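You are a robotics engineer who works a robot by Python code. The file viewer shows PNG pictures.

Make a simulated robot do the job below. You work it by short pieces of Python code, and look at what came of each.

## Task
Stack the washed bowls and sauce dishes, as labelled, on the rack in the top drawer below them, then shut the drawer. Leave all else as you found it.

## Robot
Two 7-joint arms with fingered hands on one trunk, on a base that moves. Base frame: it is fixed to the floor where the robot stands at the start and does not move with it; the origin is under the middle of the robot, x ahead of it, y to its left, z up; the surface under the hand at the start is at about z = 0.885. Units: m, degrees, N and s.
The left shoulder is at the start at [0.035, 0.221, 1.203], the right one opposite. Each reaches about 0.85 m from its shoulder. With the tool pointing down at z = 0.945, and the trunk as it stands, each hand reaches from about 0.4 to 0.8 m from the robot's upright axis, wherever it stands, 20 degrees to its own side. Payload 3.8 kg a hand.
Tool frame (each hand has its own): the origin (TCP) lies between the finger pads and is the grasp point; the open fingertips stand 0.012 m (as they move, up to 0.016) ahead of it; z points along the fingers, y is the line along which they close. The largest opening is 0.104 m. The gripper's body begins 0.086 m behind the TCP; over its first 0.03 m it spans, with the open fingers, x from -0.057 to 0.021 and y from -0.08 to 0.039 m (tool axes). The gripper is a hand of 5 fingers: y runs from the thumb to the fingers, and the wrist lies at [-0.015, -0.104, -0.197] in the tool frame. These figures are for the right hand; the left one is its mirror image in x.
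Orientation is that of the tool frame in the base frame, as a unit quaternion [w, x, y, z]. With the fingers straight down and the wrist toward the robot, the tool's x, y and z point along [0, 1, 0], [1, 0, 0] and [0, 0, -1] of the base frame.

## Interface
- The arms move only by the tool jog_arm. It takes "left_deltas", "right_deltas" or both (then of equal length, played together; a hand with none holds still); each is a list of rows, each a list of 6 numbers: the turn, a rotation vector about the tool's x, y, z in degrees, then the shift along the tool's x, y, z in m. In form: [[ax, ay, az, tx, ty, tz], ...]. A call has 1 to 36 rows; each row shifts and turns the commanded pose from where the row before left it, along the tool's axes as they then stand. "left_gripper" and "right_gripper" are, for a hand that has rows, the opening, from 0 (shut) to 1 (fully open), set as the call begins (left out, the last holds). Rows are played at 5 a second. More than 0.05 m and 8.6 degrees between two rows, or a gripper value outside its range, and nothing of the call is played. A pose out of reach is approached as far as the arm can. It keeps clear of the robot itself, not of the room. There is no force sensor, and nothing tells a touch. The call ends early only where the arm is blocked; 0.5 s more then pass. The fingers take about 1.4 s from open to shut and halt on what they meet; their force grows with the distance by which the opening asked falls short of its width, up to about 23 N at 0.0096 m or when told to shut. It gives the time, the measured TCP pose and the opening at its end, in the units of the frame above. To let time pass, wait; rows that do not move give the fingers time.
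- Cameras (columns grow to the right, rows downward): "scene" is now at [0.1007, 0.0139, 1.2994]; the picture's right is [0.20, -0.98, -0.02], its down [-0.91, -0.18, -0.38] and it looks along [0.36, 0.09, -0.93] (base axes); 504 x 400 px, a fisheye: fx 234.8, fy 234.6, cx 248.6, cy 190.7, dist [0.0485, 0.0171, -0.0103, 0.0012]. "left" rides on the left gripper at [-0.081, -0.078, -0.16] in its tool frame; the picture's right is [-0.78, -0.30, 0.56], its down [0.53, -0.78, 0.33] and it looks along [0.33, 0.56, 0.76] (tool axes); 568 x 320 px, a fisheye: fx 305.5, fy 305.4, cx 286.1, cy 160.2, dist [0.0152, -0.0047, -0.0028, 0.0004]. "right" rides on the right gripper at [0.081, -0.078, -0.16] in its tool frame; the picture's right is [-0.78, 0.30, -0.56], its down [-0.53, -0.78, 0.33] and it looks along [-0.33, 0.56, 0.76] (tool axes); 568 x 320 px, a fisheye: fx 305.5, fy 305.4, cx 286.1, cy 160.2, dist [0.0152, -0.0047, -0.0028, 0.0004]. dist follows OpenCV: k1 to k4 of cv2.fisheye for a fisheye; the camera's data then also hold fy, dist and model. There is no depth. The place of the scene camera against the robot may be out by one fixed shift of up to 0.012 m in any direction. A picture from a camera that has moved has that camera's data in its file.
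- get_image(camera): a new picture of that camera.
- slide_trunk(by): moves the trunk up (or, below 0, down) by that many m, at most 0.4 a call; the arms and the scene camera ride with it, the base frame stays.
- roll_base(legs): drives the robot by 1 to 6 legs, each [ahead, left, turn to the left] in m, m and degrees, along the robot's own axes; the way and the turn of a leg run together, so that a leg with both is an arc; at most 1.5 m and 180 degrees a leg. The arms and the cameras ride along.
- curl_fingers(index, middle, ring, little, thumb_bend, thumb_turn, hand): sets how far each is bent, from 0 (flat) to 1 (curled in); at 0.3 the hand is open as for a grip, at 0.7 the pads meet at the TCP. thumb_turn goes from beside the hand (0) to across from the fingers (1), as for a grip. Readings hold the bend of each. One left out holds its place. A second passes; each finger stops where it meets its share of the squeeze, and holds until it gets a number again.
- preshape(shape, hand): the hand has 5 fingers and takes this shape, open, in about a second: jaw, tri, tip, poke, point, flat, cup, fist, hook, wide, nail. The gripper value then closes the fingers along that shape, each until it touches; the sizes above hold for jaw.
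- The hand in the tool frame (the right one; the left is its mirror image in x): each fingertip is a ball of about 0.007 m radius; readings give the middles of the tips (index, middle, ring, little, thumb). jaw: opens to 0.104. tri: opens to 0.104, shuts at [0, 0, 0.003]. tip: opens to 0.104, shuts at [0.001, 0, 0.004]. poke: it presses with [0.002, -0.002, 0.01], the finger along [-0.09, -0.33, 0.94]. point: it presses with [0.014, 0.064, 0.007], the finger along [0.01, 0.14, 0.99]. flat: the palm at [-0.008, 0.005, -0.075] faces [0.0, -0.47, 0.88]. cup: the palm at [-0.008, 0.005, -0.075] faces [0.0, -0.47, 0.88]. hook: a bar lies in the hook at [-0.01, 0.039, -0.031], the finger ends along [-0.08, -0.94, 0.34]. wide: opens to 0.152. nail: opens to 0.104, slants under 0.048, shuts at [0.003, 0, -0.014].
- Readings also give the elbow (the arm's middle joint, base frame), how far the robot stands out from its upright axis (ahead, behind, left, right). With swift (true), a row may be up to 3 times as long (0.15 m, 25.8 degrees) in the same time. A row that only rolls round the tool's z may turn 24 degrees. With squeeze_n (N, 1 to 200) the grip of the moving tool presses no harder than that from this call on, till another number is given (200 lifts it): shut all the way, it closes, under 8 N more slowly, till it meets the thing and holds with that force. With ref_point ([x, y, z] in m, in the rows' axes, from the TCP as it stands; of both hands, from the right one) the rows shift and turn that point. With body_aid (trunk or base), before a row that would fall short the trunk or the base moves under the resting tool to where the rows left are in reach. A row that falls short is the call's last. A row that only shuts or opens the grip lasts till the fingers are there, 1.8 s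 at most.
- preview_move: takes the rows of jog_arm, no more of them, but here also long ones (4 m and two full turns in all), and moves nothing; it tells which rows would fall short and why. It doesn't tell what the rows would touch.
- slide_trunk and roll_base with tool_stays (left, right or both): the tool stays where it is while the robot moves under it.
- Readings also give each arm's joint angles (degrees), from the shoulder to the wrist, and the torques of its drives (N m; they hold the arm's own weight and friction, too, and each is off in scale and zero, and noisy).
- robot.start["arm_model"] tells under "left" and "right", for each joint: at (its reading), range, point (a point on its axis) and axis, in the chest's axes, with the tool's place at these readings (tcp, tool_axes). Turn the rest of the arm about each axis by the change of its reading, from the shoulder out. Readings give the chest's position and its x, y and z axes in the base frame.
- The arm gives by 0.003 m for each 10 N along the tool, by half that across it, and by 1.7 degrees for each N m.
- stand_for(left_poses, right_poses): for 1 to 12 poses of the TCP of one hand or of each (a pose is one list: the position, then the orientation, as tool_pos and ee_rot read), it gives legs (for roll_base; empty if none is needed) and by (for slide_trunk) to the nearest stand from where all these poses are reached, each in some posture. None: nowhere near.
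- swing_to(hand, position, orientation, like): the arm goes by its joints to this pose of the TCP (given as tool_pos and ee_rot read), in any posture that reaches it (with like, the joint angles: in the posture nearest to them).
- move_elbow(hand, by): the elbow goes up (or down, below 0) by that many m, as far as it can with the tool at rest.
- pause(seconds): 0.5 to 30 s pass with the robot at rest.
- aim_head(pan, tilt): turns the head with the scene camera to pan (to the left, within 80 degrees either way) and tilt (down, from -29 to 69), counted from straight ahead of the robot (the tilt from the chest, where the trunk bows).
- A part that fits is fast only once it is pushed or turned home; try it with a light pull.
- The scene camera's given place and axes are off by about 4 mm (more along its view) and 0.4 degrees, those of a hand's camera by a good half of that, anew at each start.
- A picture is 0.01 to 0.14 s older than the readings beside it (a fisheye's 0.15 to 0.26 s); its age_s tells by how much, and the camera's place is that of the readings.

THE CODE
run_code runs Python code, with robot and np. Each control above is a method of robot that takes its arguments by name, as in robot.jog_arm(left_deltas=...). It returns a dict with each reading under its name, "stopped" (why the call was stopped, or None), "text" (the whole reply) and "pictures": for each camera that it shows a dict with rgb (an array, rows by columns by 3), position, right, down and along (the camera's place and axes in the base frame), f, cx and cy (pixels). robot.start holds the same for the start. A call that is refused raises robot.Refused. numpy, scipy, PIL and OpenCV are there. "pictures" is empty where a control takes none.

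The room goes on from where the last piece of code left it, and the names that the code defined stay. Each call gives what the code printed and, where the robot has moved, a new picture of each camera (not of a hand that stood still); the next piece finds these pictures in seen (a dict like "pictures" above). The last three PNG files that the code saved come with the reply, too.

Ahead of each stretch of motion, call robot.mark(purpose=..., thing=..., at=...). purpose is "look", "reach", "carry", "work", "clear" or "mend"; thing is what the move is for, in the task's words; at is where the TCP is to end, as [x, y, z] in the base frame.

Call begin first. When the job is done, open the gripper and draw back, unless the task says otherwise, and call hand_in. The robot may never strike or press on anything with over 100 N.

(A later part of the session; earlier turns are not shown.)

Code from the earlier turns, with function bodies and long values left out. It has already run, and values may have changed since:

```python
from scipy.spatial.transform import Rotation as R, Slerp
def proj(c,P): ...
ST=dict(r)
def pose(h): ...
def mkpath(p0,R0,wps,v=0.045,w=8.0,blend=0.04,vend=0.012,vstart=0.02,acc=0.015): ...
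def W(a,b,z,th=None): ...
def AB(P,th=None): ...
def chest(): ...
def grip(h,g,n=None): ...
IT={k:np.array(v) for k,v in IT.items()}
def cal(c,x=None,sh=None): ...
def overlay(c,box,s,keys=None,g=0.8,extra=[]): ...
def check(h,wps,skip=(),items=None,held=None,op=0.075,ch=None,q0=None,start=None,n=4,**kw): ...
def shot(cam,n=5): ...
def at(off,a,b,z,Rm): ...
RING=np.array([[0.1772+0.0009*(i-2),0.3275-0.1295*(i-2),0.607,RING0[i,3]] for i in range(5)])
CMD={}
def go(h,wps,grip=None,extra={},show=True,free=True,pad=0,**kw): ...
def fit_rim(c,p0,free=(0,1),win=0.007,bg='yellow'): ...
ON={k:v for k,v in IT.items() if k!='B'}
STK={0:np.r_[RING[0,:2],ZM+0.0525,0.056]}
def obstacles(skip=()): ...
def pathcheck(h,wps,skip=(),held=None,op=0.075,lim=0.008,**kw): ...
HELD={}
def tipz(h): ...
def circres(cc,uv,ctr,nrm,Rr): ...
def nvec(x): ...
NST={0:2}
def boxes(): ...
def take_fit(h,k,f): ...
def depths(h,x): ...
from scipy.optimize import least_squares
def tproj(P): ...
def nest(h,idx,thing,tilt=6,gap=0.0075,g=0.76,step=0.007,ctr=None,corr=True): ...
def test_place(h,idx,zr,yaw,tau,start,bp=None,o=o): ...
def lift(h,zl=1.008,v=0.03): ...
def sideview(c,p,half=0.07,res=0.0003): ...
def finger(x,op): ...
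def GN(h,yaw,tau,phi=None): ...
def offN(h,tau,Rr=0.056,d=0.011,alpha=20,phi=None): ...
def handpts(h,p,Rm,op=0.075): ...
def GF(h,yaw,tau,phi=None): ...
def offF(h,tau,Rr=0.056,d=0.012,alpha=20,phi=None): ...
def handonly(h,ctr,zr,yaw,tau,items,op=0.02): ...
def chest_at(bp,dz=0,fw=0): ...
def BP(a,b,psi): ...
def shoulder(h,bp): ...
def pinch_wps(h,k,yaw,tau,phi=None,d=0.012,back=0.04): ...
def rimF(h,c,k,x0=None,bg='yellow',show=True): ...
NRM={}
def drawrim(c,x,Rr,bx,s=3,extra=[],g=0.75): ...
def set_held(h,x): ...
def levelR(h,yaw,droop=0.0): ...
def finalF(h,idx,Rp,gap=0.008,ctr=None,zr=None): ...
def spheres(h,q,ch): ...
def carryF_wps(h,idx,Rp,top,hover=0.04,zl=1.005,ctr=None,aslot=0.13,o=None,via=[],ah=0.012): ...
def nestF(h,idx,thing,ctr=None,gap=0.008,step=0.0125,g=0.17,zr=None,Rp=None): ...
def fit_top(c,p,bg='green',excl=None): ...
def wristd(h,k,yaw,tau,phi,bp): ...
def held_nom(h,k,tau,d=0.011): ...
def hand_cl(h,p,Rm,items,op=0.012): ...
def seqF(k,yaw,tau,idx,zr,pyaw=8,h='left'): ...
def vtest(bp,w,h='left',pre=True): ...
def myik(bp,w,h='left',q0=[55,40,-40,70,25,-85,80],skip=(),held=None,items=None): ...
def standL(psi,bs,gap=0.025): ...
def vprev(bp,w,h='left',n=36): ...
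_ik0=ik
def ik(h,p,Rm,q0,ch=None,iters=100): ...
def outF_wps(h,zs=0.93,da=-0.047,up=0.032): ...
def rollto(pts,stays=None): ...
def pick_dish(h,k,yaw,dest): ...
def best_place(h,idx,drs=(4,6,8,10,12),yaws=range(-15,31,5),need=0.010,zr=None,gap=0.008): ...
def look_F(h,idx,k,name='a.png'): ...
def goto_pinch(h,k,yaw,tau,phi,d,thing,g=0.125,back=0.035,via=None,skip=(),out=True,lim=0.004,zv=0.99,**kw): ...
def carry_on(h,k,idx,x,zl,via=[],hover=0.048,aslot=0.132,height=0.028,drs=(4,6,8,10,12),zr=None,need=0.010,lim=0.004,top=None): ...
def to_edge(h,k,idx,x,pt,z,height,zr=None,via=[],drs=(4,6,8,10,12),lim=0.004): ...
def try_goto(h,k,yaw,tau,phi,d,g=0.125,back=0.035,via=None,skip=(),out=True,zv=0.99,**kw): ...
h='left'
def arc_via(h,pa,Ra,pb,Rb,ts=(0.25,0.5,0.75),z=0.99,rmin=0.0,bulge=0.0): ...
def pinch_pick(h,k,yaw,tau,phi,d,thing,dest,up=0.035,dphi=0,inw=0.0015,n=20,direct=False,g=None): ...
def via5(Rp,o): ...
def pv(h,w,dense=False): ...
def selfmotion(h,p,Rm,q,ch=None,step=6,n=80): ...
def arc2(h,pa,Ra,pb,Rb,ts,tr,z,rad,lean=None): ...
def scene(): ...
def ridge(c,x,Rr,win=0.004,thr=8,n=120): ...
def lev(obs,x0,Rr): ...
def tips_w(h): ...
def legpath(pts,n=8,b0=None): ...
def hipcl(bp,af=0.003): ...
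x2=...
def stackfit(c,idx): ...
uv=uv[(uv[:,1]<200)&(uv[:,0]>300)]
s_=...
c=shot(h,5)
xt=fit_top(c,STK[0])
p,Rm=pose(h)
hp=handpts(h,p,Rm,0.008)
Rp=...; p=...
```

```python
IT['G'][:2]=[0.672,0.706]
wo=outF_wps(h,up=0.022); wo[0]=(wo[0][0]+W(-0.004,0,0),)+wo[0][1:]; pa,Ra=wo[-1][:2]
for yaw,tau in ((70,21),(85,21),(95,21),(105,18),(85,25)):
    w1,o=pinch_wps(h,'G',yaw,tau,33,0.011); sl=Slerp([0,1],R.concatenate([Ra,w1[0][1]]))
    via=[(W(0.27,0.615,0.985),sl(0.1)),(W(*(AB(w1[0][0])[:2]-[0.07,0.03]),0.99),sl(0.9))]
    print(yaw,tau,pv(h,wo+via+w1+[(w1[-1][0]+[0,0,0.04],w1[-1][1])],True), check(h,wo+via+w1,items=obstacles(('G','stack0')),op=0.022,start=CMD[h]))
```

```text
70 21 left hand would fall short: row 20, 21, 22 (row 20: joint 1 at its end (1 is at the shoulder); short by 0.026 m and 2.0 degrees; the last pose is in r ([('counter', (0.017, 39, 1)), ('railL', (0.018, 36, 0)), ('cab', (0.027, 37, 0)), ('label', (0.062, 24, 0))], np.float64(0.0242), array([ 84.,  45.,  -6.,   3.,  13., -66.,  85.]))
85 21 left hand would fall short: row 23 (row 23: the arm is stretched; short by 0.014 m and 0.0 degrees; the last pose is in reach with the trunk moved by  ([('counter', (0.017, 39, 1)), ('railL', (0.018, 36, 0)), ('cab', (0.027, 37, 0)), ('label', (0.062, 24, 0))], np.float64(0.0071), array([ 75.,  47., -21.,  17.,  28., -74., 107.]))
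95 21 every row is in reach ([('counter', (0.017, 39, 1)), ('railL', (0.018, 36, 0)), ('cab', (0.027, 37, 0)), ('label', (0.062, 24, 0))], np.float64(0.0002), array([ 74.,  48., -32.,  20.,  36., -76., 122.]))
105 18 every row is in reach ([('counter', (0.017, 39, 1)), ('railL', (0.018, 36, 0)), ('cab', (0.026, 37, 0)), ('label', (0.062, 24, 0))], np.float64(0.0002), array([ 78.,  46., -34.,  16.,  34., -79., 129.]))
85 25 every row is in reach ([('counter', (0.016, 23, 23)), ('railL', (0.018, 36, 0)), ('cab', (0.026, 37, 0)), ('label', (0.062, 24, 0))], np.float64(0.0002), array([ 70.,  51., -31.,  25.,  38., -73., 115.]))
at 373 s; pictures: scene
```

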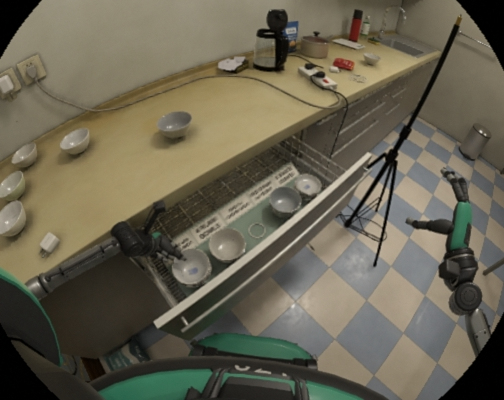

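```python
yaw,tau,phi=102,21,33
w1,o=pinch_wps(h,'G',yaw,tau,phi,0.011); sl=Slerp([0,1],R.concatenate([Ra,w1[0][1]]))
via=wo+[(W(0.27,0.615,0.98),sl(0.1)),(W(*(AB(w1[0][0])[:2]-[0.07,0.03]),0.985),sl(0.9))]
c,f=goto_pinch(h,'G',yaw,tau,phi,0.011,'bowl with blue flower',g=0.2,via=via,skip=('stack0',),back=0.04,out=False)
overlay(c,(0,0,568,320),2,keys=list(ON),g=0.75).save('a.png')
```

```text
every row is in reach ([('counter', (0.017, 39, 1)), ('railL', (0.018, 36, 0)), ('cab', (0.026, 37, 0)), ('label', (0.062, 24, 0))], np.float64(0.0002), array([ 70.,  50., -32.,  28.,  35., -81., 132.]))
every row is in reach ([('counter', (0.017, 39, 1)), ('railL', (0.018, 36, 0)), ('G', (0.02, 18, 22)), ('cab', (0.026, 37, 0))], np.float64(0.0002), array([ 66.,  56., -30.,  41.,  38., -89., 135.]))
left rows 23 at [0.6501 0.7665 0.9699] err [-0.0022 -0.001  -0.0002] rot 0.3 open 0.0302 q [-62.4, 124.2, 29.1, 41.5, 115.7, -64.2, 140.7] t 378.1
fit G [0.6702 0.704  0.9375 0.056 ] 26 0.17 map [0.672  0.706  0.9375 0.056 ] [0.6701 0.7042 0.938  0.056 ] elbow [0.261 0.857 1.247]
at 378 s; pictures: scene, left, b.png, a.png
```

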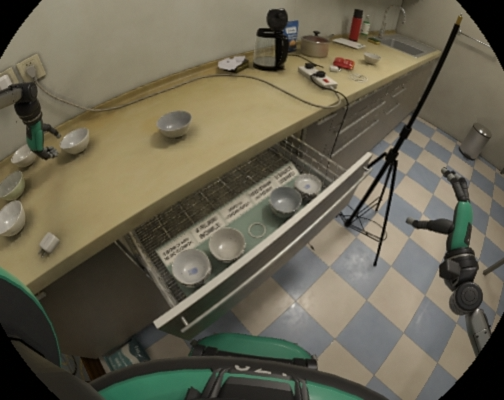

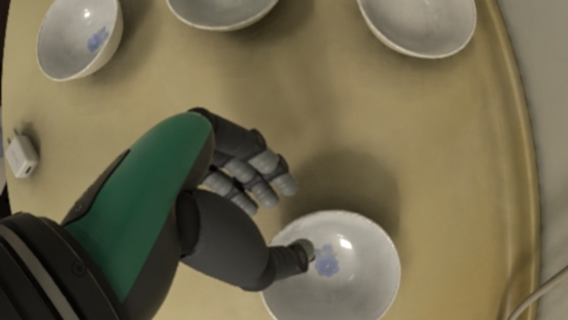

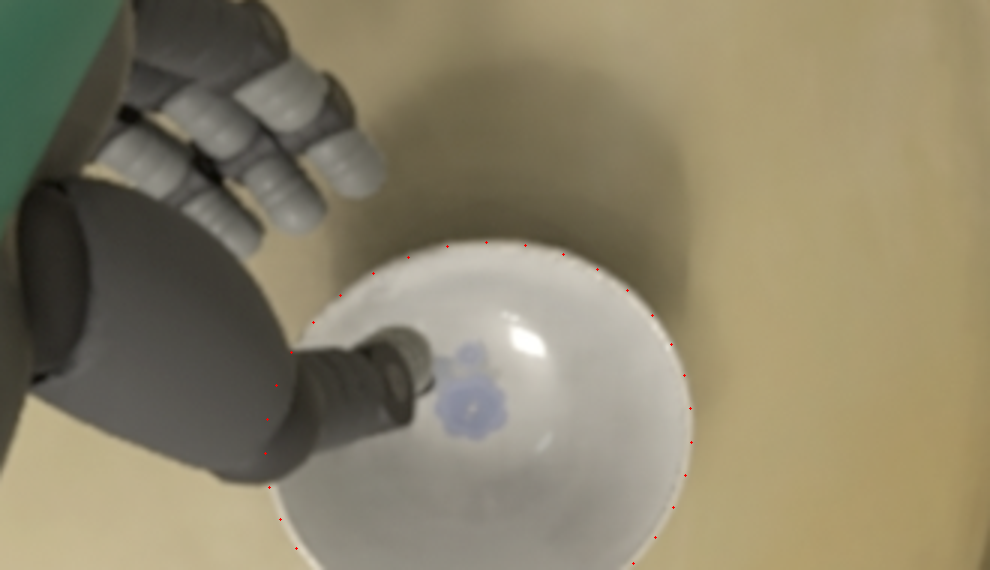

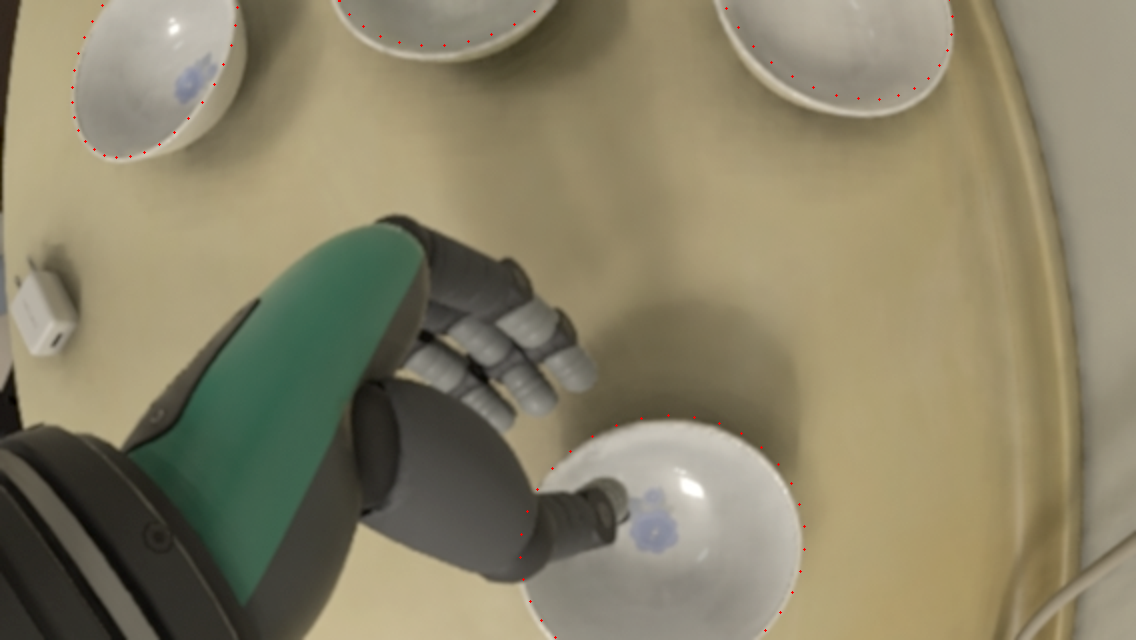

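```python
take_fit(h,'G',f)
for kk in ('H','GREEN','I'): print(kk,IT[kk].round(4),fit_rim(c,IT[kk],win=0.014))
w1,o=pinch_wps(h,'G',yaw,tau,phi,0.011)
t=pv(h,w1[1:]+[(w1[-1][0]+[0,0,0.04],w1[-1][1])],True); print(t)
if t.startswith('every'): c,x=pinch_pick(h,'G',yaw,tau,phi,0.011,'bowl with blue flower',W(0.225,0.595,0.70),g=0.19,up=0.04)
```

```text
H [0.4722 0.9711 0.9375 0.056 ] (array([0.4717, 0.9686, 0.9375, 0.056 ]), 26, 0.1)
GREEN [0.633  0.9741 0.9375 0.056 ] (array([0.63296419, 0.97409057, 0.9375    , 0.056     ]), 1, 9)
I [0.7922 0.9236 0.9375 0.056 ] (array([0.7896, 0.9169, 0.9375, 0.056 ]), 16, 0.07)
left hand would fall short: row 2, 3 (row 2: joint 1 at its end (1 is at the shoulder); short by 0.007 m and 0.0 degrees; another posture of the arm r
at 378 s; pictures: scene
```

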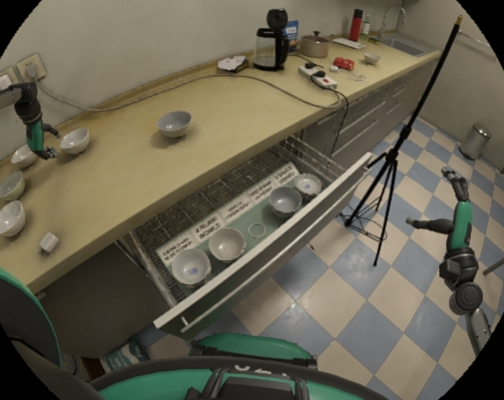

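```python
IT['H'][:2]=[0.4717,0.9686]; IT['I'][:2]=[0.7896,0.918]; IT['GREEN'][:2]=[0.632,0.968]
for yaw_,tau_ in ((110,21),(116,21),(124,21),(102,25),(110,24),(124,18)):
    w1,o=pinch_wps(h,'G',yaw_,tau_,phi,0.011)
    print(yaw_,tau_,pv(h,w1[1:]+[(w1[-1][0]+[0,0,0.04],w1[-1][1])],True))
```

```text
110 21 left hand would fall short: row 3 (row 3: joint 1 at its end (1 is at the shoulder); short by 0.007 m and 1.0 degrees; another posture of the arm reac
116 21 left hand would fall short: row 5 (row 5: joint 1 at its end (1 is at the shoulder); short by 0.005 m and 1.0 degrees; another posture of the arm reac
124 21 left hand would fall short: row 7, 8 (row 7: joint 1 at its end (1 is at the shoulder); short by 0.005 m and 1.0 degrees; another posture of the arm r
102 25 every row is in reach
110 24 every row is in reach
124 18 left hand would fall short: row 6, 7 (row 6: joint 1 at its end (1 is at the shoulder); short by 0.004 m and 3.0 degrees; another posture of the arm r
at 378 s; pictures: scene
```

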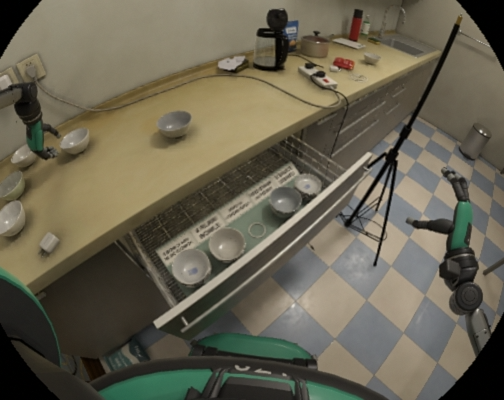

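```python
yaw,tau=104,26
w1,o=pinch_wps(h,'G',yaw,tau,phi,0.0115); q=np.array(ST[h+'_joint angles'])
for pp,RR in mkpath(*CMD[h],w1[1:]): q,e,_=_ik0(h,pp,RR,q,chest(),200)
print(q.round(1),e)
if e<0.001 and pathcheck(h,w1[1:],skip=('G',),op=0.021): c,x=pinch_pick(h,'G',yaw,tau,phi,0.0115,'bowl with blue flower',W(0.225,0.595,0.70),g=0.19,up=0.04)
```

```text
[-66.  137.3  -0.   40.5 146.  -50.4 143.3] 0.0016272582790790098
at 378 s; pictures: none, as the robot has not moved
```

```python
for yaw_,tau_,phi_ in ((104,26,36),(95,26,36),(112,26,36),(104,24,38),(95,28,35),(104,28,35),(85,28,35)):
    w1,o=pinch_wps(h,'G',yaw_,tau_,phi_,0.0115); q=np.array(ST[h+'_joint angles'])
    for pp,RR in mkpath(*CMD[h],w1[1:]): q,e,_=_ik0(h,pp,RR,q,chest(),200)
    print(yaw_,tau_,phi_,q.round(1),round(e,4),pv(h,w1[1:],True)[:40])
```

```text
104 26 36 [-66.  130.1  15.6  41.9 129.2 -51.8 147.5] 0.0002 every row is in reach
95 26 36 [-66.  134.6  -0.   39.5 152.5 -46.4 128.7] 0.0021 every row is in reach
112 26 36 [-66.  130.2  18.9  43.4 123.1 -55.2 159.3] 0.0001 every row is in reach
104 24 38 [-66.  130.8  11.6  40.3 138.2 -51.1 141.6] 0.0002 every row is in reach
95 28 35 [-66.  131.3   9.8  40.9 136.8 -47.3 136.4] 0.0002 every row is in reach
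104 28 35 [-66.  128.6  20.3  44.  120.2 -52.5 153.1] 0.0002 every row is in reach
85 28 35 [-66.  133.3  -0.   39.4 154.6 -42.6 117.6] 0.0055 left hand would fall short: row 6 (row 6
at 378 s; pictures: scene
```

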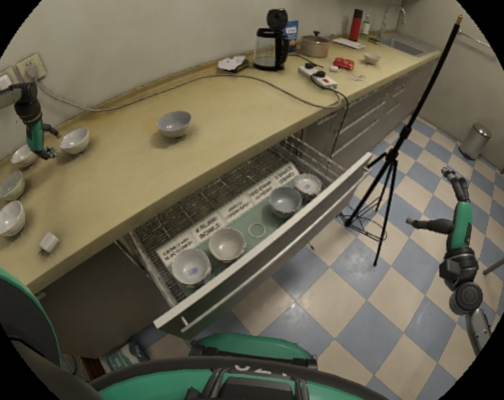

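```python
yaw,tau,phi=110,25,36
w1,o=pinch_wps(h,'G',yaw,tau,phi,0.0115)
if pathcheck(h,w1[1:],skip=('G',),op=0.021): c,x=pinch_pick(h,'G',yaw,tau,phi,0.0115,'bowl with blue flower',W(0.225,0.595,0.70),g=0.19,up=0.04)
```

```text
every row is in reach ([('counter', (0.015, 23, 4)), ('cab', (0.06, 23, 4)), ('GREEN', (0.099, 16, 0)), ('I', (0.126, 14, 0))], np.float64(0.0002), array([-66., 131.,  15.,  42., 130., -54., 154.]))
left rows 5 at [0.657  0.755  0.9339] err [0.0019 0.0017 0.0043] rot 0.3 open 0.0291 q [-66.0, 131.2, 15.9, 41.5, 128.4, -54.7, 153.8] t 379.7
tips z [0.9211 0.9139 0.9106 0.914  0.9447]
closed 0.0004 [[-0.0045, 0.0066, 0.0034], [0.0107, 0.0071, 0.0046], [0.0264, 0.0029, 0.001], [0.0422, 0.0034, -0.0139], [-0.0004, -0.0073, 0.0021]] [0.7, 0.7, 0.71, 0.72, 0.7, 1.0] [0.9244 0.918  0.9177 0.923  0.932 ]
rim [0.6717 0.7027 0.9367 0.0025 0.0132] n 34 res 0.09 off [ 0.014  -0.0484  0.0216] droop -0.7 side -0.4
left rows 4 at [0.6561 0.7543 0.9682] err [ 0.001   0.0009 -0.0014] rot 0.5 open 0.0001 q [-60.1, 130.9, 14.6, 43.4, 126.3, -58.5, 153.7] t 382.5
rim [ 0.675   0.7055  0.9793 -0.0221  0.0545] n 49 res 0.04 off [ 0.008  -0.0491  0.0198] droop -3.4 side 0.1
0.0001 [[-0.0082, 0.0056, 0.0034], [0.0125, 0.0065, 0.0033], [0.028, 0.001, -0.0002], [0.0422, 0.0034, -0.0139], [-0.0011, -0.0071, 0.0021]] [0.7, 0.7, 0.71, 0.72, 0.7, 1.0]
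off [ 0.008  -0.0491  0.0198] depth [0.0107 0.0185 0.0184 0.0142 0.0055] radial [0.0583 0.0551 0.0545 0.0697 0.0461]
at 382 s; pictures: scene, left, a.png
```

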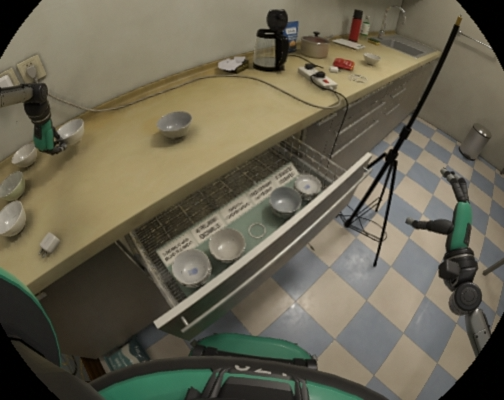

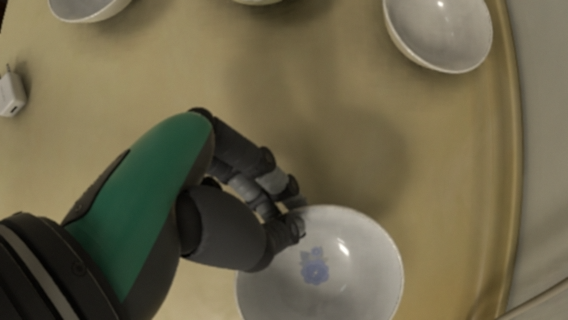

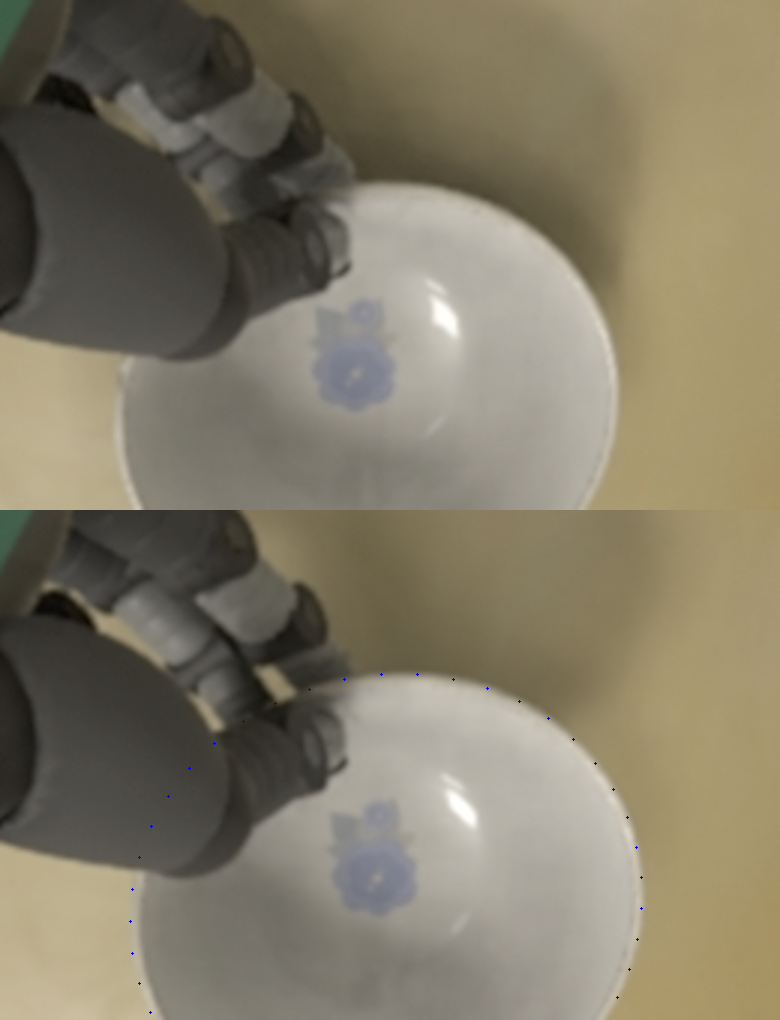

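```python
set_held(h,x); o=HELD[h][1]
def scanplace(h,idx,yaws,drs,gap=0.009,zr=None,off=0.003):
    items={'s%d'%i:v for i,v in STK.items() if i!=idx}
    for dr in drs:
        row=[]
        for py in yaws:
            Rp=levelR(h,py,dr); p,z_=finalF(h,idx,Rp,gap,ctr=(STK[idx][:2] if idx in STK else RING[idx][:2])-[off,0],zr=zr); cl=hand_cl(h,p,Rp,items,0.022)[0]; row.append('%d:%.3f%s%d'%(py,cl[0],cl[1][:2],cl[2]))
        print(dr,'%.4f'%z_,' '.join(row))
scanplace(h,0,(0,5,10,15),(3,5,7,9))
Rp=levelR(h,7,5); pa,Ra=CMD[h]; sl=Slerp([0,1],R.concatenate([Ra,Rp]))
for bb in (0.70,0.74):
    via=[(at(o,0.50,0.715,0.98,sl(0.55)),sl(0.55)),(at(o,0.315,bb,0.975,Rp),Rp)]
    w=carryF_wps(h,0,Rp,STK[0][2],hover=0.061,zl=0.962,aslot=0.132,ctr=STK[0][:2],via=via,ah=0.024)
    t=pv(h,w+[(finalF(h,0,Rp,0.009)[0],Rp)],True); print(t)
    ok=pathcheck(h,w,held=(o,0.056,0.0525),op=0.008,lim=0.004)
```

```text
3 0.7094 0:0.012co3 5:0.011ra28 10:0.007ra28 15:0.005ra28
5 0.7077 0:0.015co3 5:0.012ra28 10:0.008ra28 15:0.005ra22
7 0.7059 0:0.019co31 5:0.014ra28 10:0.010ra28 15:0.005ra22
9 0.7042 0:0.019co31 5:0.015ra28 10:0.011ra28 15:0.005ra22
every row is in reach
every row is in reach ([('stack0', (0.007, 54, 24)), ('counter', (0.02, 39, 24)), ('panel', (0.022, 48, 21)), ('railL', (0.024, 30, 24))], np.float64(0.0001), array([ 19.,  73., -58., 120.,  28., -51., 131.]))
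every row is in reach
every row is in reach ([('stack0', (0.007, 54, 24)), ('counter', (0.02, 39, 24)), ('panel', (0.022, 48, 21)), ('railL', (0.024, 30, 24))], np.float64(0.0001), array([ 19.,  73., -58., 120.,  28., -51., 131.]))
at 382 s; pictures: scene
```

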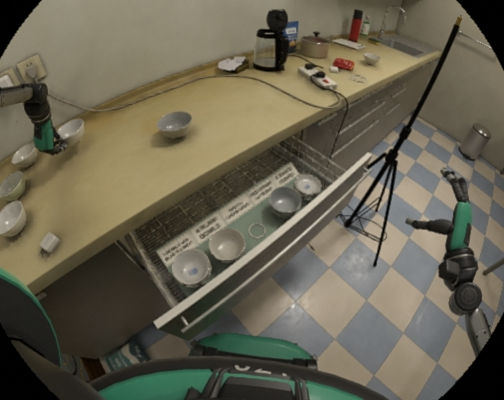

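```python
Rp=levelR(h,3,4); sl=Slerp([0,1],R.concatenate([Ra,Rp]))
via=[(at(o,0.50,0.715,0.98,sl(0.55)),sl(0.55)),(at(o,0.315,0.71,0.975,Rp),Rp)]
w=carryF_wps(h,0,Rp,STK[0][2],hover=0.063,zl=0.962,aslot=0.132,ctr=STK[0][:2],via=via,ah=0.025)
t=pv(h,w+[(finalF(h,0,Rp,0.009)[0],Rp)],True); print(t)
ok=pathcheck(h,w,held=(o,0.056,0.0525),op=0.008,lim=0.004)
if ok and t.startswith('every') and go(h,w):
    c,x2=look_F(h,0,'G','b.png'); print(ST[h+'_opening'],ST[h+'_fingertips'])
    if x2 is not None: depths(h,x2)
```

```text
every row is in reach
every row is in reach ([('stack0', (0.009, 54, 24)), ('counter', (0.015, 39, 24)), ('panel', (0.022, 48, 21)), ('frontrail', (0.029, 60, 22))], np.float64(0.0001), array([ 19.,  73., -58., 119.,  32., -49., 125.]))
left rows 25 at [0.2051 0.5908 0.7449] err [ 0.0012 -0.      0.0017] rot 0.1 open 0.0001 q [-7.8, 59.9, -24.0, 119.2, 31.5, -56.8, 108.2] t 388.5
few 7
model [ 0.1519  0.5869  0.7491 -0.0707 -0.0054]
0.0001 [[-0.0018, 0.0051, 0.0034], [0.0125, 0.0065, 0.0033], [0.028, 0.001, -0.0002], [0.0422, 0.0034, -0.0139], [0.0022, -0.0072, 0.0023]]
at 388 s; pictures: scene, left, b.png
```

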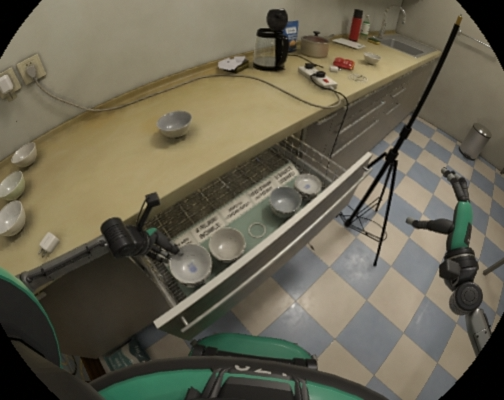

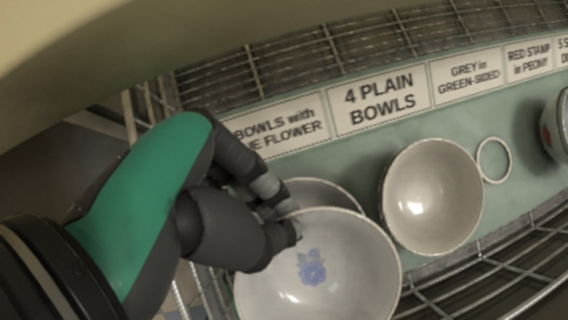

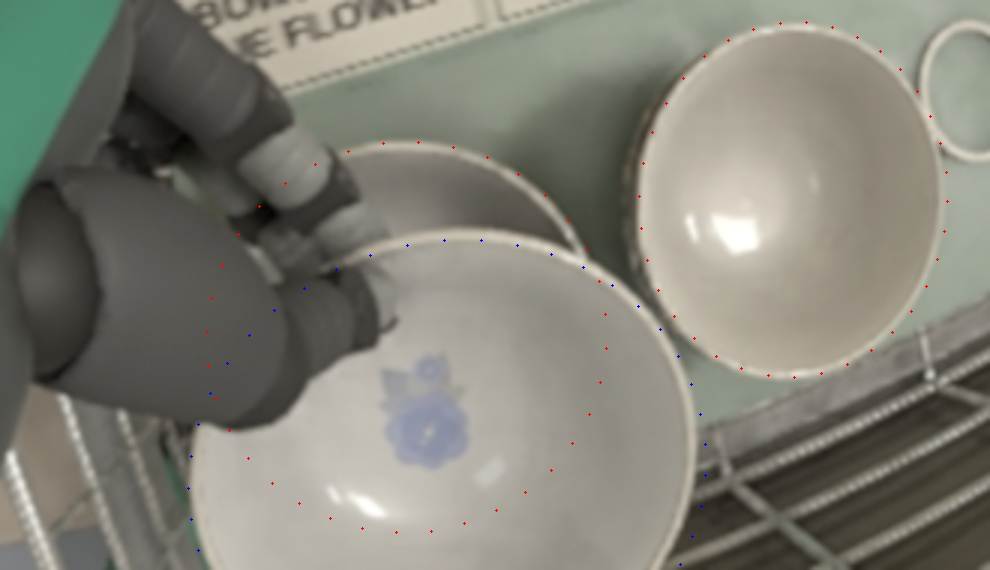

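```python
def held_fit(h,c,k):
    tp,tR=pose(h); c0=tp+tR.apply(HELD[h][1]); n0=tR.apply(NRM[h]); Rr=IT[k][3]; cc=cal(c); nab=AB(n0); x=np.r_[AB(c0),nab[:2]]
    y_=tR.apply([0,1,0]); y_[2]=0; y_/=np.linalg.norm(y_); e=y_-n0*(y_@n0); e/=np.linalg.norm(e); anchor=c0+Rr*e; pu=proj(cc,tp)
    for win in (0.007,0.004,0.003):
        uv=ridge(c,x,Rr,win=win); uv=uv[np.linalg.norm(uv-pu,axis=1)>18]
        if len(uv)<12: print('few',len(uv)); return None
        def f(x):
            n=nvec(x[3:]); ctr=W(*x[:3]); e=y_-n*(y_@n); e/=np.linalg.norm(e)
            return np.r_[circres(cc,uv,ctr,n,Rr-0.0013),(ctr+Rr*e-anchor)/0.004,(x[3:]-nab[:2])/0.4]
        s_=least_squares(f,x,x_scale=[.002]*3+[.03]*2,loss='cauchy',f_scale=0.5); x=s_.x
    n=nvec(x[3:]); print('rim',x.round(4),'n',len(uv),'res %.2f'%np.median(np.abs(s_.fun[:len(uv)])),'droop %.1f side %.1f'%(-np.degrees(np.arcsin(n@y_)),np.degrees(np.arcsin(n@np.cross([0,0,1],y_)))))
    depths(h,x); return x
def look2(h,idx,k,name='b.png'):
    c=shot(h,5); x=held_fit(h,c,k); ex=[STK[i] if i in STK else RING[i] for i in (idx-1,idx,idx+1) if 0<=i<5]
    drawrim(c,x,IT[k][3],(170,130,500,320) if h=='left' else (68,130,398,320),extra=ex).save(name); print(ST[h+'_opening'],ST[h+'_fingertips']); return c,x
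c,x2=look2(h,0,'G')
set_held(h,x2); scanplace(h,0,(0,3,6,10),(3,5,7,9))
```

```text
rim [ 0.1544  0.5866  0.7462 -0.1203 -0.0337] n 42 res 0.02 droop 7.0 side -1.5
off [ 0.0082 -0.0455  0.0213] depth [0.0123 0.0183 0.0183 0.0148 0.0059] radial [0.0532 0.0521 0.0518 0.0675 0.0428]
0.0001 [[-0.0018, 0.0051, 0.0034], [0.0125, 0.0065, 0.0033], [0.028, 0.001, -0.0002], [0.0422, 0.0034, -0.0139], [0.0022, -0.0072, 0.0023]]
3 0.7094 0:0.007co4 3:0.008ra28 6:0.005ra28 10:0.002ra28
5 0.7079 0:0.013ra28 3:0.009ra28 6:0.007ra28 10:0.004ra28
7 0.7063 0:0.014ra28 3:0.011ra28 6:0.008ra28 10:0.006ra28
9 0.7046 0:0.015ra28 3:0.012ra28 6:0.010ra28 10:0.007ra28
at 388 s; pictures: b.png
```

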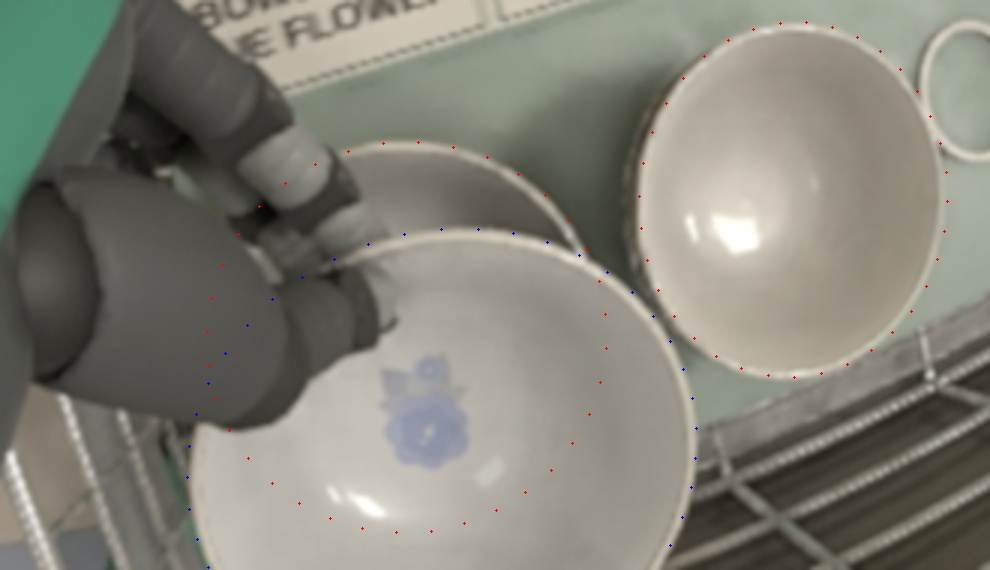

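```python
def nestF(h,idx,thing,ctr=None,gap=0.008,step=0.0125,g=0.17,zr=None,Rp=None,aoff=0.0):
    k,o=HELD[h]; Rp=CMD[h][1] if Rp is None else Rp; d=AB(CMD[h][0])-AB(pose(h)[0])
    ctr=np.array((STK[idx][:2] if idx in STK else RING[idx][:2]) if ctr is None else ctr)
    p,zr=finalF(h,idx,Rp,gap,ctr+d[:2],zr); top=STK[idx][2]+step if idx in STK else 0.6055+IT[k][2]-0.885
    print('rim z %.4f, above seat %.4f'%(zr,zr-top))
    w=[(p+W(-aoff,0,0.014),Rp,0.015),(p,Rp,0.006)]
    if not pathcheck(h,w,skip=('stack%d'%idx,),op=0.012,lim=0.002): return False
    robot.mark(purpose='carry',thing=thing,at=[float(x) for x in p]); t0=np.array(ST[h+'_joint torques'])
    ok=go(h,w,vend=0.005,free=False); print('dtorque',(np.array(ST[h+'_joint torques'])-t0).round(1),'tips z',tipz(h))
    if ok:
        robot.mark(purpose='clear',thing=thing,at=[float(x) for x in p+[0,0,0.045]])
        grip(h,g); HELD.pop(h); NRM.pop(h,None); STK[idx]=np.r_[ctr,top,IT[k][3]]; NST[idx]=NST.get(idx,0)+1
        c=shot(h,5); xt=fit_top(c,STK[idx]); print('model',STK[idx].round(4))
        if xt is not None: depths(h,xt); STK[idx][:3]=xt[:3]
        drawrim(c,xt,IT[k][3],(170,130,500,320) if h=='left' else (68,130,398,320),extra=[]).save('a.png')
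    return ok
Rp=levelR(h,1,6.5)
ok=nestF(h,0,'bowl with blue flower',ctr=np.array([0.173,0.5872]),gap=0.009,step=0.0135,g=0.2,Rp=Rp,aoff=0.006)
```

```text
rim z 0.7067, above seat 0.0087
every row is in reach ([('counter', (0.011, 39, 0)), ('railL', (0.012, 36, 4)), ('cab', (0.023, 37, 4)), ('label', (0.061, 25, 4))], np.float64(0.0), array([  4.,  63., -39., 110.,  33., -45., 110.]))
left rows 5 at [0.223  0.5908 0.7056] err [-0.0001  0.0005  0.0007] rot 0.5 open 0.0001 q [-5.8, 56.4, -26.2, 109.7, 33.1, -49.6, 101.9] t 389.8
dtorque [ 0.9  0.7 -0.2 -0.1  0.   0.   0. ] tips z [0.7012 0.6959 0.6942 0.6982 0.7064]
left opening 0.0321 tips [[-0.0055, 0.0232, 0.0042], [0.0111, 0.0238, 0.0043], [0.0272, 0.0242, 0.0], [0.0421, 0.0255, -0.0113], [0.0002, -0.0241, 0.0029]] t 391.5
top [0.1765 0.5858 0.6924 0.0336 0.0495] 58 res 0.09 tilt 3.4
model [0.173  0.5872 0.698  0.056 ]
off [ 0.011  -0.0348  0.032 ] depth [-0.0028  0.0035  0.0059  0.0025 -0.023 ] radial [0.0664 0.0647 0.0688 0.0805 0.0235]
at 392 s; pictures: scene, left, a.png
```

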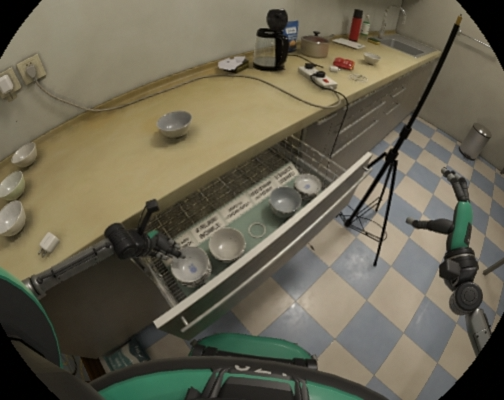

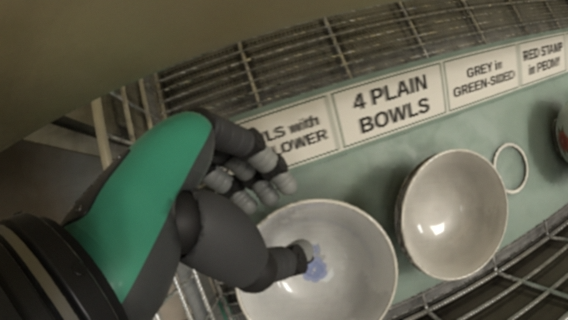

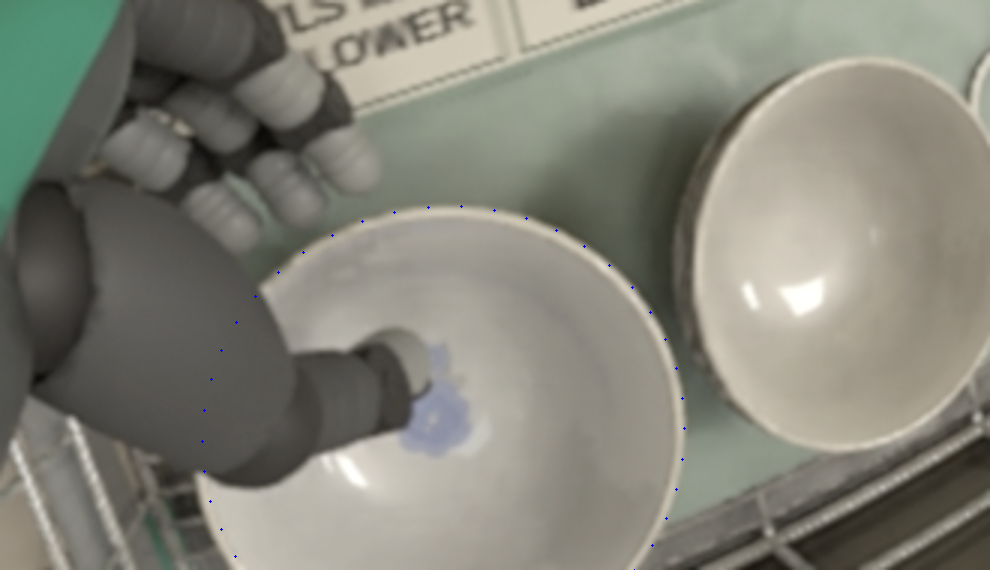

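```python
STK[0]=np.array([0.176,0.5863,0.6935,0.056])
wo=outF_wps(h,up=0.016); wo[0]=(wo[0][0]+W(-0.008,0,0),)+wo[0][1:]; pa,Ra=wo[-1][:2]
for yaw,tau,py in ((-75,4,-90),(-90,4,-90),(-60,4,-85),(-90,8,-100)):
    w1,o=pinch_wps(h,'H',yaw,tau,33,0.012); sl=Slerp([0,1],R.concatenate([Ra,w1[0][1]]))
    via=[(W(0.27,0.63,0.98),sl(0.15)),(W(*(AB(w1[0][0])[:2]-[0.03,0.07]),0.985),sl(0.9))]
    Rp=GF(h,py,tau,32); w2=[(w1[-1][0]+[0,0,0.04],w1[-1][1]),(at(o,0.36,0.76,0.985,Rp),Rp),(at(o,0.18,0.6,0.965,Rp),Rp),(at(o,0.17,0.587,0.88,Rp),Rp),(at(o,0.175,0.587,0.715,Rp),Rp)]
    print(yaw,tau,pv(h,wo+via+w1+w2,True), check(h,wo+via+w1,items=obstacles(('H','stack0')),op=0.022,start=CMD[h]))
    print('     ',check(h,wo+via+w1+w2,items=obstacles(('H','stack0')),op=0.012,start=CMD[h]),hand_cl(h,*w2[-1],{'s1':STK[1]},0.022)[:3])
```

```text
-75 4 every row is in reach ([('counter', (0.016, 39, 0)), ('railL', (0.023, 30, 0)), ('cab', (0.034, 37, 0)), ('GREEN', (0.055, 28, 22))], np.float64(0.0002), array([ 39.,  91., -45.,  65., 101., -80., -51.]))
      ([('counter', (0.016, 39, 0)), ('stack1', (0.018, 19, 41)), ('railL', (0.024, 36, 0)), ('cab', (0.034, 37, 0))], np.float64(0.0002), array([ 27.,  35., -45.,  92.,  43., -81.,  -3.])) [(0.012, 's1', 10), (0.039, 'counter', 32), (0.058, 'panel', 0)]
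-90 4 every row is in reach ([('counter', (0.016, 39, 0)), ('railL', (0.023, 36, 0)), ('cab', (0.034, 37, 0)), ('label', (0.074, 24, 0))], np.float64(0.0002), array([ 43.,  95., -53.,  73., 103., -79., -63.]))
      ([('counter', (0.016, 39, 0)), ('stack1', (0.018, 19, 42)), ('railL', (0.024, 36, 0)), ('cab', (0.034, 37, 0))], np.float64(0.0002), array([ 27.,  35., -45.,  92.,  43., -81.,  -3.])) [(0.012, 's1', 10), (0.039, 'counter', 32), (0.058, 'panel', 0)]
-60 4 every row is in reach ([('counter', (0.016, 39, 0)), ('railL', (0.023, 36, 0)), ('GREEN', (0.029, 30, 21)), ('cab', (0.034, 37, 0))], np.float64(0.0002), array([ 33.,  87., -34.,  58.,  96., -83., -40.]))
      ([('counter', (0.016, 39, 0)), ('stack1', (0.019, 19, 40)), ('railL', (0.024, 36, 0)), ('GREEN', (0.03, 30, 20))], np.float64(0.0002), array([ 27.,  35., -44.,  92.,  43., -80.,   1.])) [(0.013, 's1', 5), (0.034, 'counter', 32), (0.063, 'panel', 0)]
-90 8 every row is in reach ([('counter', (0.016, 39, 0)), ('railL', (0.023, 30, 0)), ('cab', (0.034, 37, 0)), ('label', (0.075, 24, 0))], np.float64(0.0002), array([ 39.,  91., -46.,  67., 102., -84., -62.]))
      ([('counter', (0.016, 39, 0)), ('stack1', (0.018, 19, 42)), ('railL', (0.024, 36, 0)), ('cab', (0.034, 37, 0))], np.float64(0.0002), array([ 27.,  33., -43.,  91.,  46., -83., -12.])) [(0.012, 's1', 10), (0.037, 'counter', 4), (0.062, 'panel', 0)]
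at 392 s; pictures: scene
```

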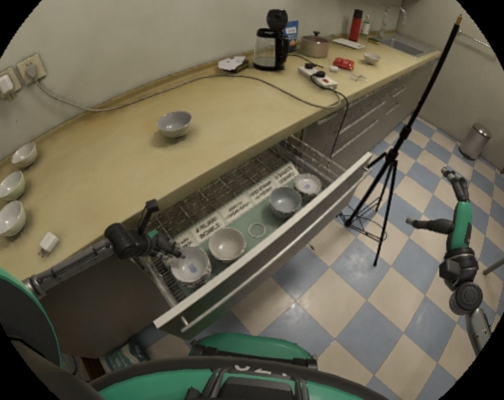

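```python
yaw,tau,phi=-75,6,33
w1,o=pinch_wps(h,'H',yaw,tau,phi,0.012); sl=Slerp([0,1],R.concatenate([Ra,w1[0][1]]))
via=wo+[(W(0.27,0.63,0.98),sl(0.15)),(W(*(AB(w1[0][0])[:2]-[0.03,0.07]),0.985),sl(0.9))]
c,f=goto_pinch(h,'H',yaw,tau,phi,0.012,'fifth bowl with blue flower',g=0.2,via=via,skip=('stack0',),back=0.04,out=False)
overlay(c,(0,0,568,320),2,keys=list(ON),g=0.75).save('a.png')
```

```text
left hand would fall short: row 3 (row 3: joint 4 at its end (1 is at the shoulder); short by 0.006 m and 0.0 degrees; another posture of the arm reaches the last pose; with body_aid the robot looks for a place from which the rows are in reach) ([('counter', (0.016, 39, 0)), ('railL', (0.023, 30, 0)), ('cab', (0.034, 37, 0)), ('GREEN', (0.054, 28, 22))], np.float64(0.0002), array([ 36.,  89., -40.,  63., 100., -83., -51.]))
left hand would fall short: row 3 (row 3: joint 4 at its end (1 is at the shoulder); short by 0.006 m and 0.0 degrees; another posture of the arm reaches the last pose; with body_aid the robot looks for a place from which the rows are in reach) ([('counter', (0.016, 39, 0)), ('H', (0.02, 18, 20)), ('railL', (0.023, 36, 0)), ('cab', (0.034, 37, 0))], np.float64(0.0002), array([ 41.,  87., -35.,  62.,  94., -91., -50.]))
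Traceback (most recent call last):
  File "code224", line 6, in <module>
    overlay(c,(0,0,568,320),2,keys=list(ON),g=0.75).save('a.png')
    ~~~~~~~^^^^^^^^^^^^^^^^^^^^^^^^^^^^^^^^^^^^^^^^
  File "code43", line 15, in overlay
    I=zoom(c,box,s,'tmp0.jpg',g); D=ImageDraw.Draw(I); cc=cal(c); t=np.linspace(0,2*np.pi,36,endpoint=False)
  File "code2", line 57, in zoom
    im=c['rgb'][v0:v1,u0:u1]
       ~^^^^^^^
TypeError: 'NoneType' object is not subscriptable
at 392 s; pictures: scene
```

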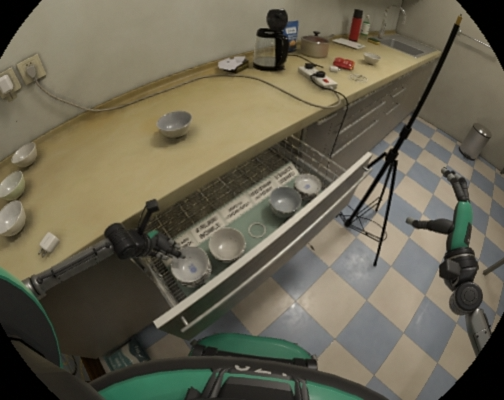

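```python
via=wo[:2]+[(W(0.185,0.582,0.88),Ra),(W(0.225,0.585,0.955),sl(0.1)),(W(0.31,0.65,0.985),sl(0.3)),(W(*(AB(w1[0][0])[:2]-[0.03,0.07]),0.985),sl(0.9))]
c,f=goto_pinch(h,'H',yaw,tau,phi,0.012,'fifth bowl with blue flower',g=0.2,via=via,skip=('stack0',),back=0.04,out=False)
if c is not None: overlay(c,(0,0,568,320),2,keys=list(ON),g=0.75).save('a.png')
```

```text
every row is in reach ([('counter', (0.016, 39, 0)), ('railL', (0.023, 30, 0)), ('cab', (0.034, 37, 0)), ('GREEN', (0.054, 28, 21))], np.float64(0.0002), array([ 36.,  89., -40.,  63., 100., -83., -51.]))
every row is in reach ([('counter', (0.016, 39, 0)), ('H', (0.02, 18, 19)), ('railL', (0.023, 36, 0)), ('cab', (0.034, 37, 0))], np.float64(0.0002), array([ 41.,  87., -35.,  62.,  94., -91., -50.]))
left rows 20 at [0.4868 0.9071 0.9687] err [-0.0011  0.0004  0.    ] rot 0.6 open 0.0321 q [-19.2, 94.3, 16.0, 62.3, 103.6, -86.1, -50.0] t 396.0
fit H [0.4779 0.9698 0.9375 0.056 ] 34 0.18 map [0.4717 0.9686 0.9375 0.056 ] [0.4778 0.9697 0.9381 0.056 ] elbow [0.21  0.99  1.215]
at 396 s; pictures: scene, left, b.png, a.png
```

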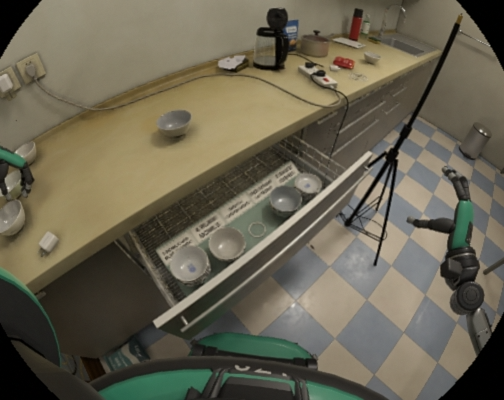

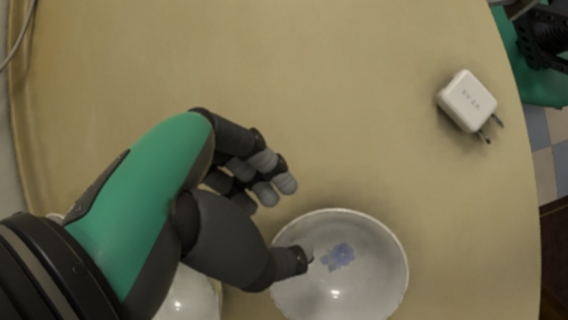

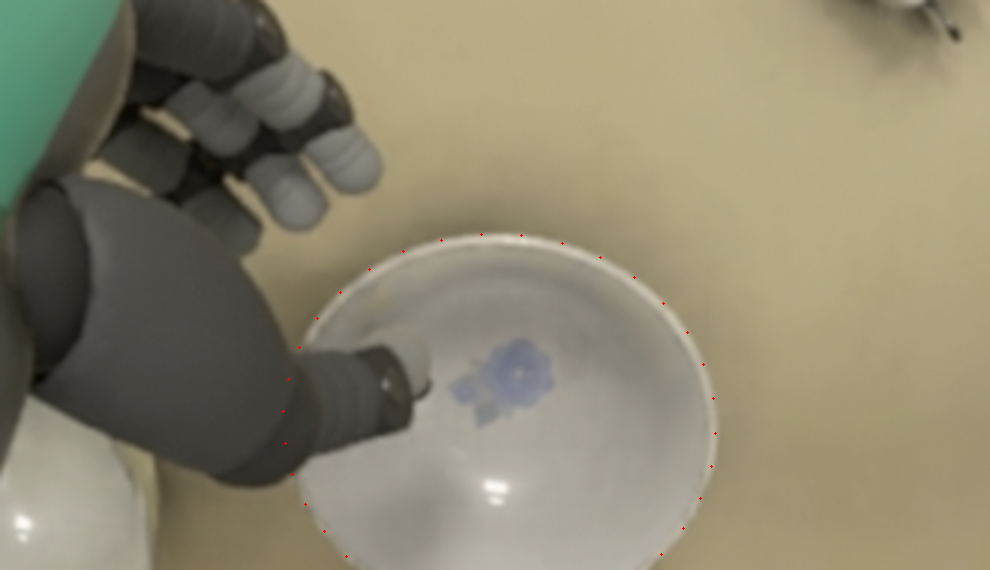

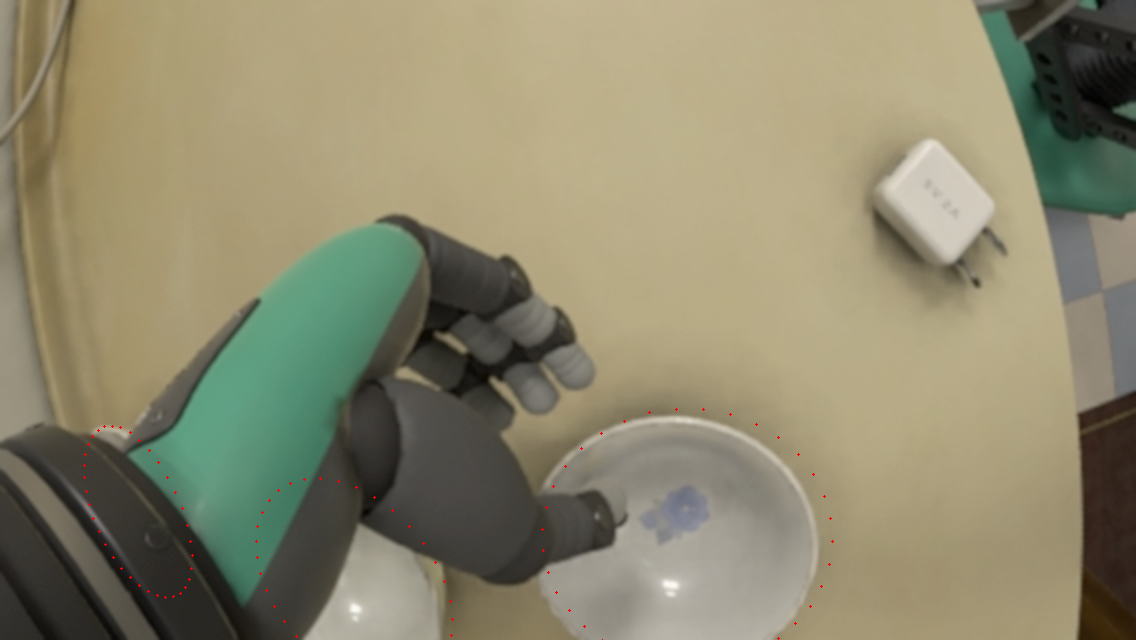

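```python
take_fit(h,'H',f)
w1,o=pinch_wps(h,'H',yaw,tau,phi,0.012)
if pathcheck(h,w1[1:],skip=('H',),op=0.021): c,x=pinch_pick(h,'H',yaw,tau,phi,0.012,'fifth bowl with blue flower',W(0.178,0.537,0.71),g=0.19,up=0.04)
```

```text
every row is in reach ([('counter', (0.02, 18, 2)), ('GREEN', (0.048, 28, 2)), ('cab', (0.065, 18, 2)), ('bottles', (0.165, 4, 2))], np.float64(0.0), array([-24.,  98.,   7.,  60., 113., -77., -55.]))
left rows 3 at [0.4897 0.922  0.9287] err [0.0005 0.0021 0.    ] rot 0.4 open 0.0301 q [-27.5, 95.8, 14.5, 59.7, 109.8, -79.0, -54.3] t 397.1
tips z [0.9149 0.9119 0.9133 0.9216 0.9391]
closed 0.0 [[-0.0053, 0.0058, 0.0047], [0.0108, 0.0049, 0.0037], [0.0268, 0.0, 0.0006], [0.0427, 0.0011, -0.0115], [0.0, -0.0061, 0.0036]] [0.69, 0.7, 0.72, 0.72, 0.7, 1.0] [0.9219 0.9218 0.9256 0.9337 0.9288]
rim [ 0.4755  0.9697  0.9383 -0.0081 -0.0173] n 52 res 0.10 off [ 0.0006 -0.047   0.0189] droop -0.8 side -0.7
left rows 4 at [0.4894 0.9207 0.9677] err [ 0.0003  0.0008 -0.001 ] rot 0.2 open 0.0 q [-17.6, 93.1, 15.9, 60.8, 102.1, -87.2, -52.3] t 400.0
rim [0.4807 0.9696 0.9754 0.0757 0.0771] n 51 res 0.20 off [ 0.0062 -0.0458  0.0199] droop 3.2 side 5.3
0.0 [[-0.012, 0.0026, 0.0044], [0.0104, 0.0039, 0.0038], [0.0266, -0.0004, -0.0009], [0.0427, 0.0011, -0.0115], [-0.001, -0.0076, 0.0024]] [0.7, 0.71, 0.72, 0.72, 0.7, 1.0]
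off [ 0.0062 -0.0458  0.0199] depth [0.0159 0.0161 0.0097 0.0019 0.0083] radial [0.0516 0.0499 0.053  0.0672 0.0418]
at 400 s; pictures: scene, left, a.png
```

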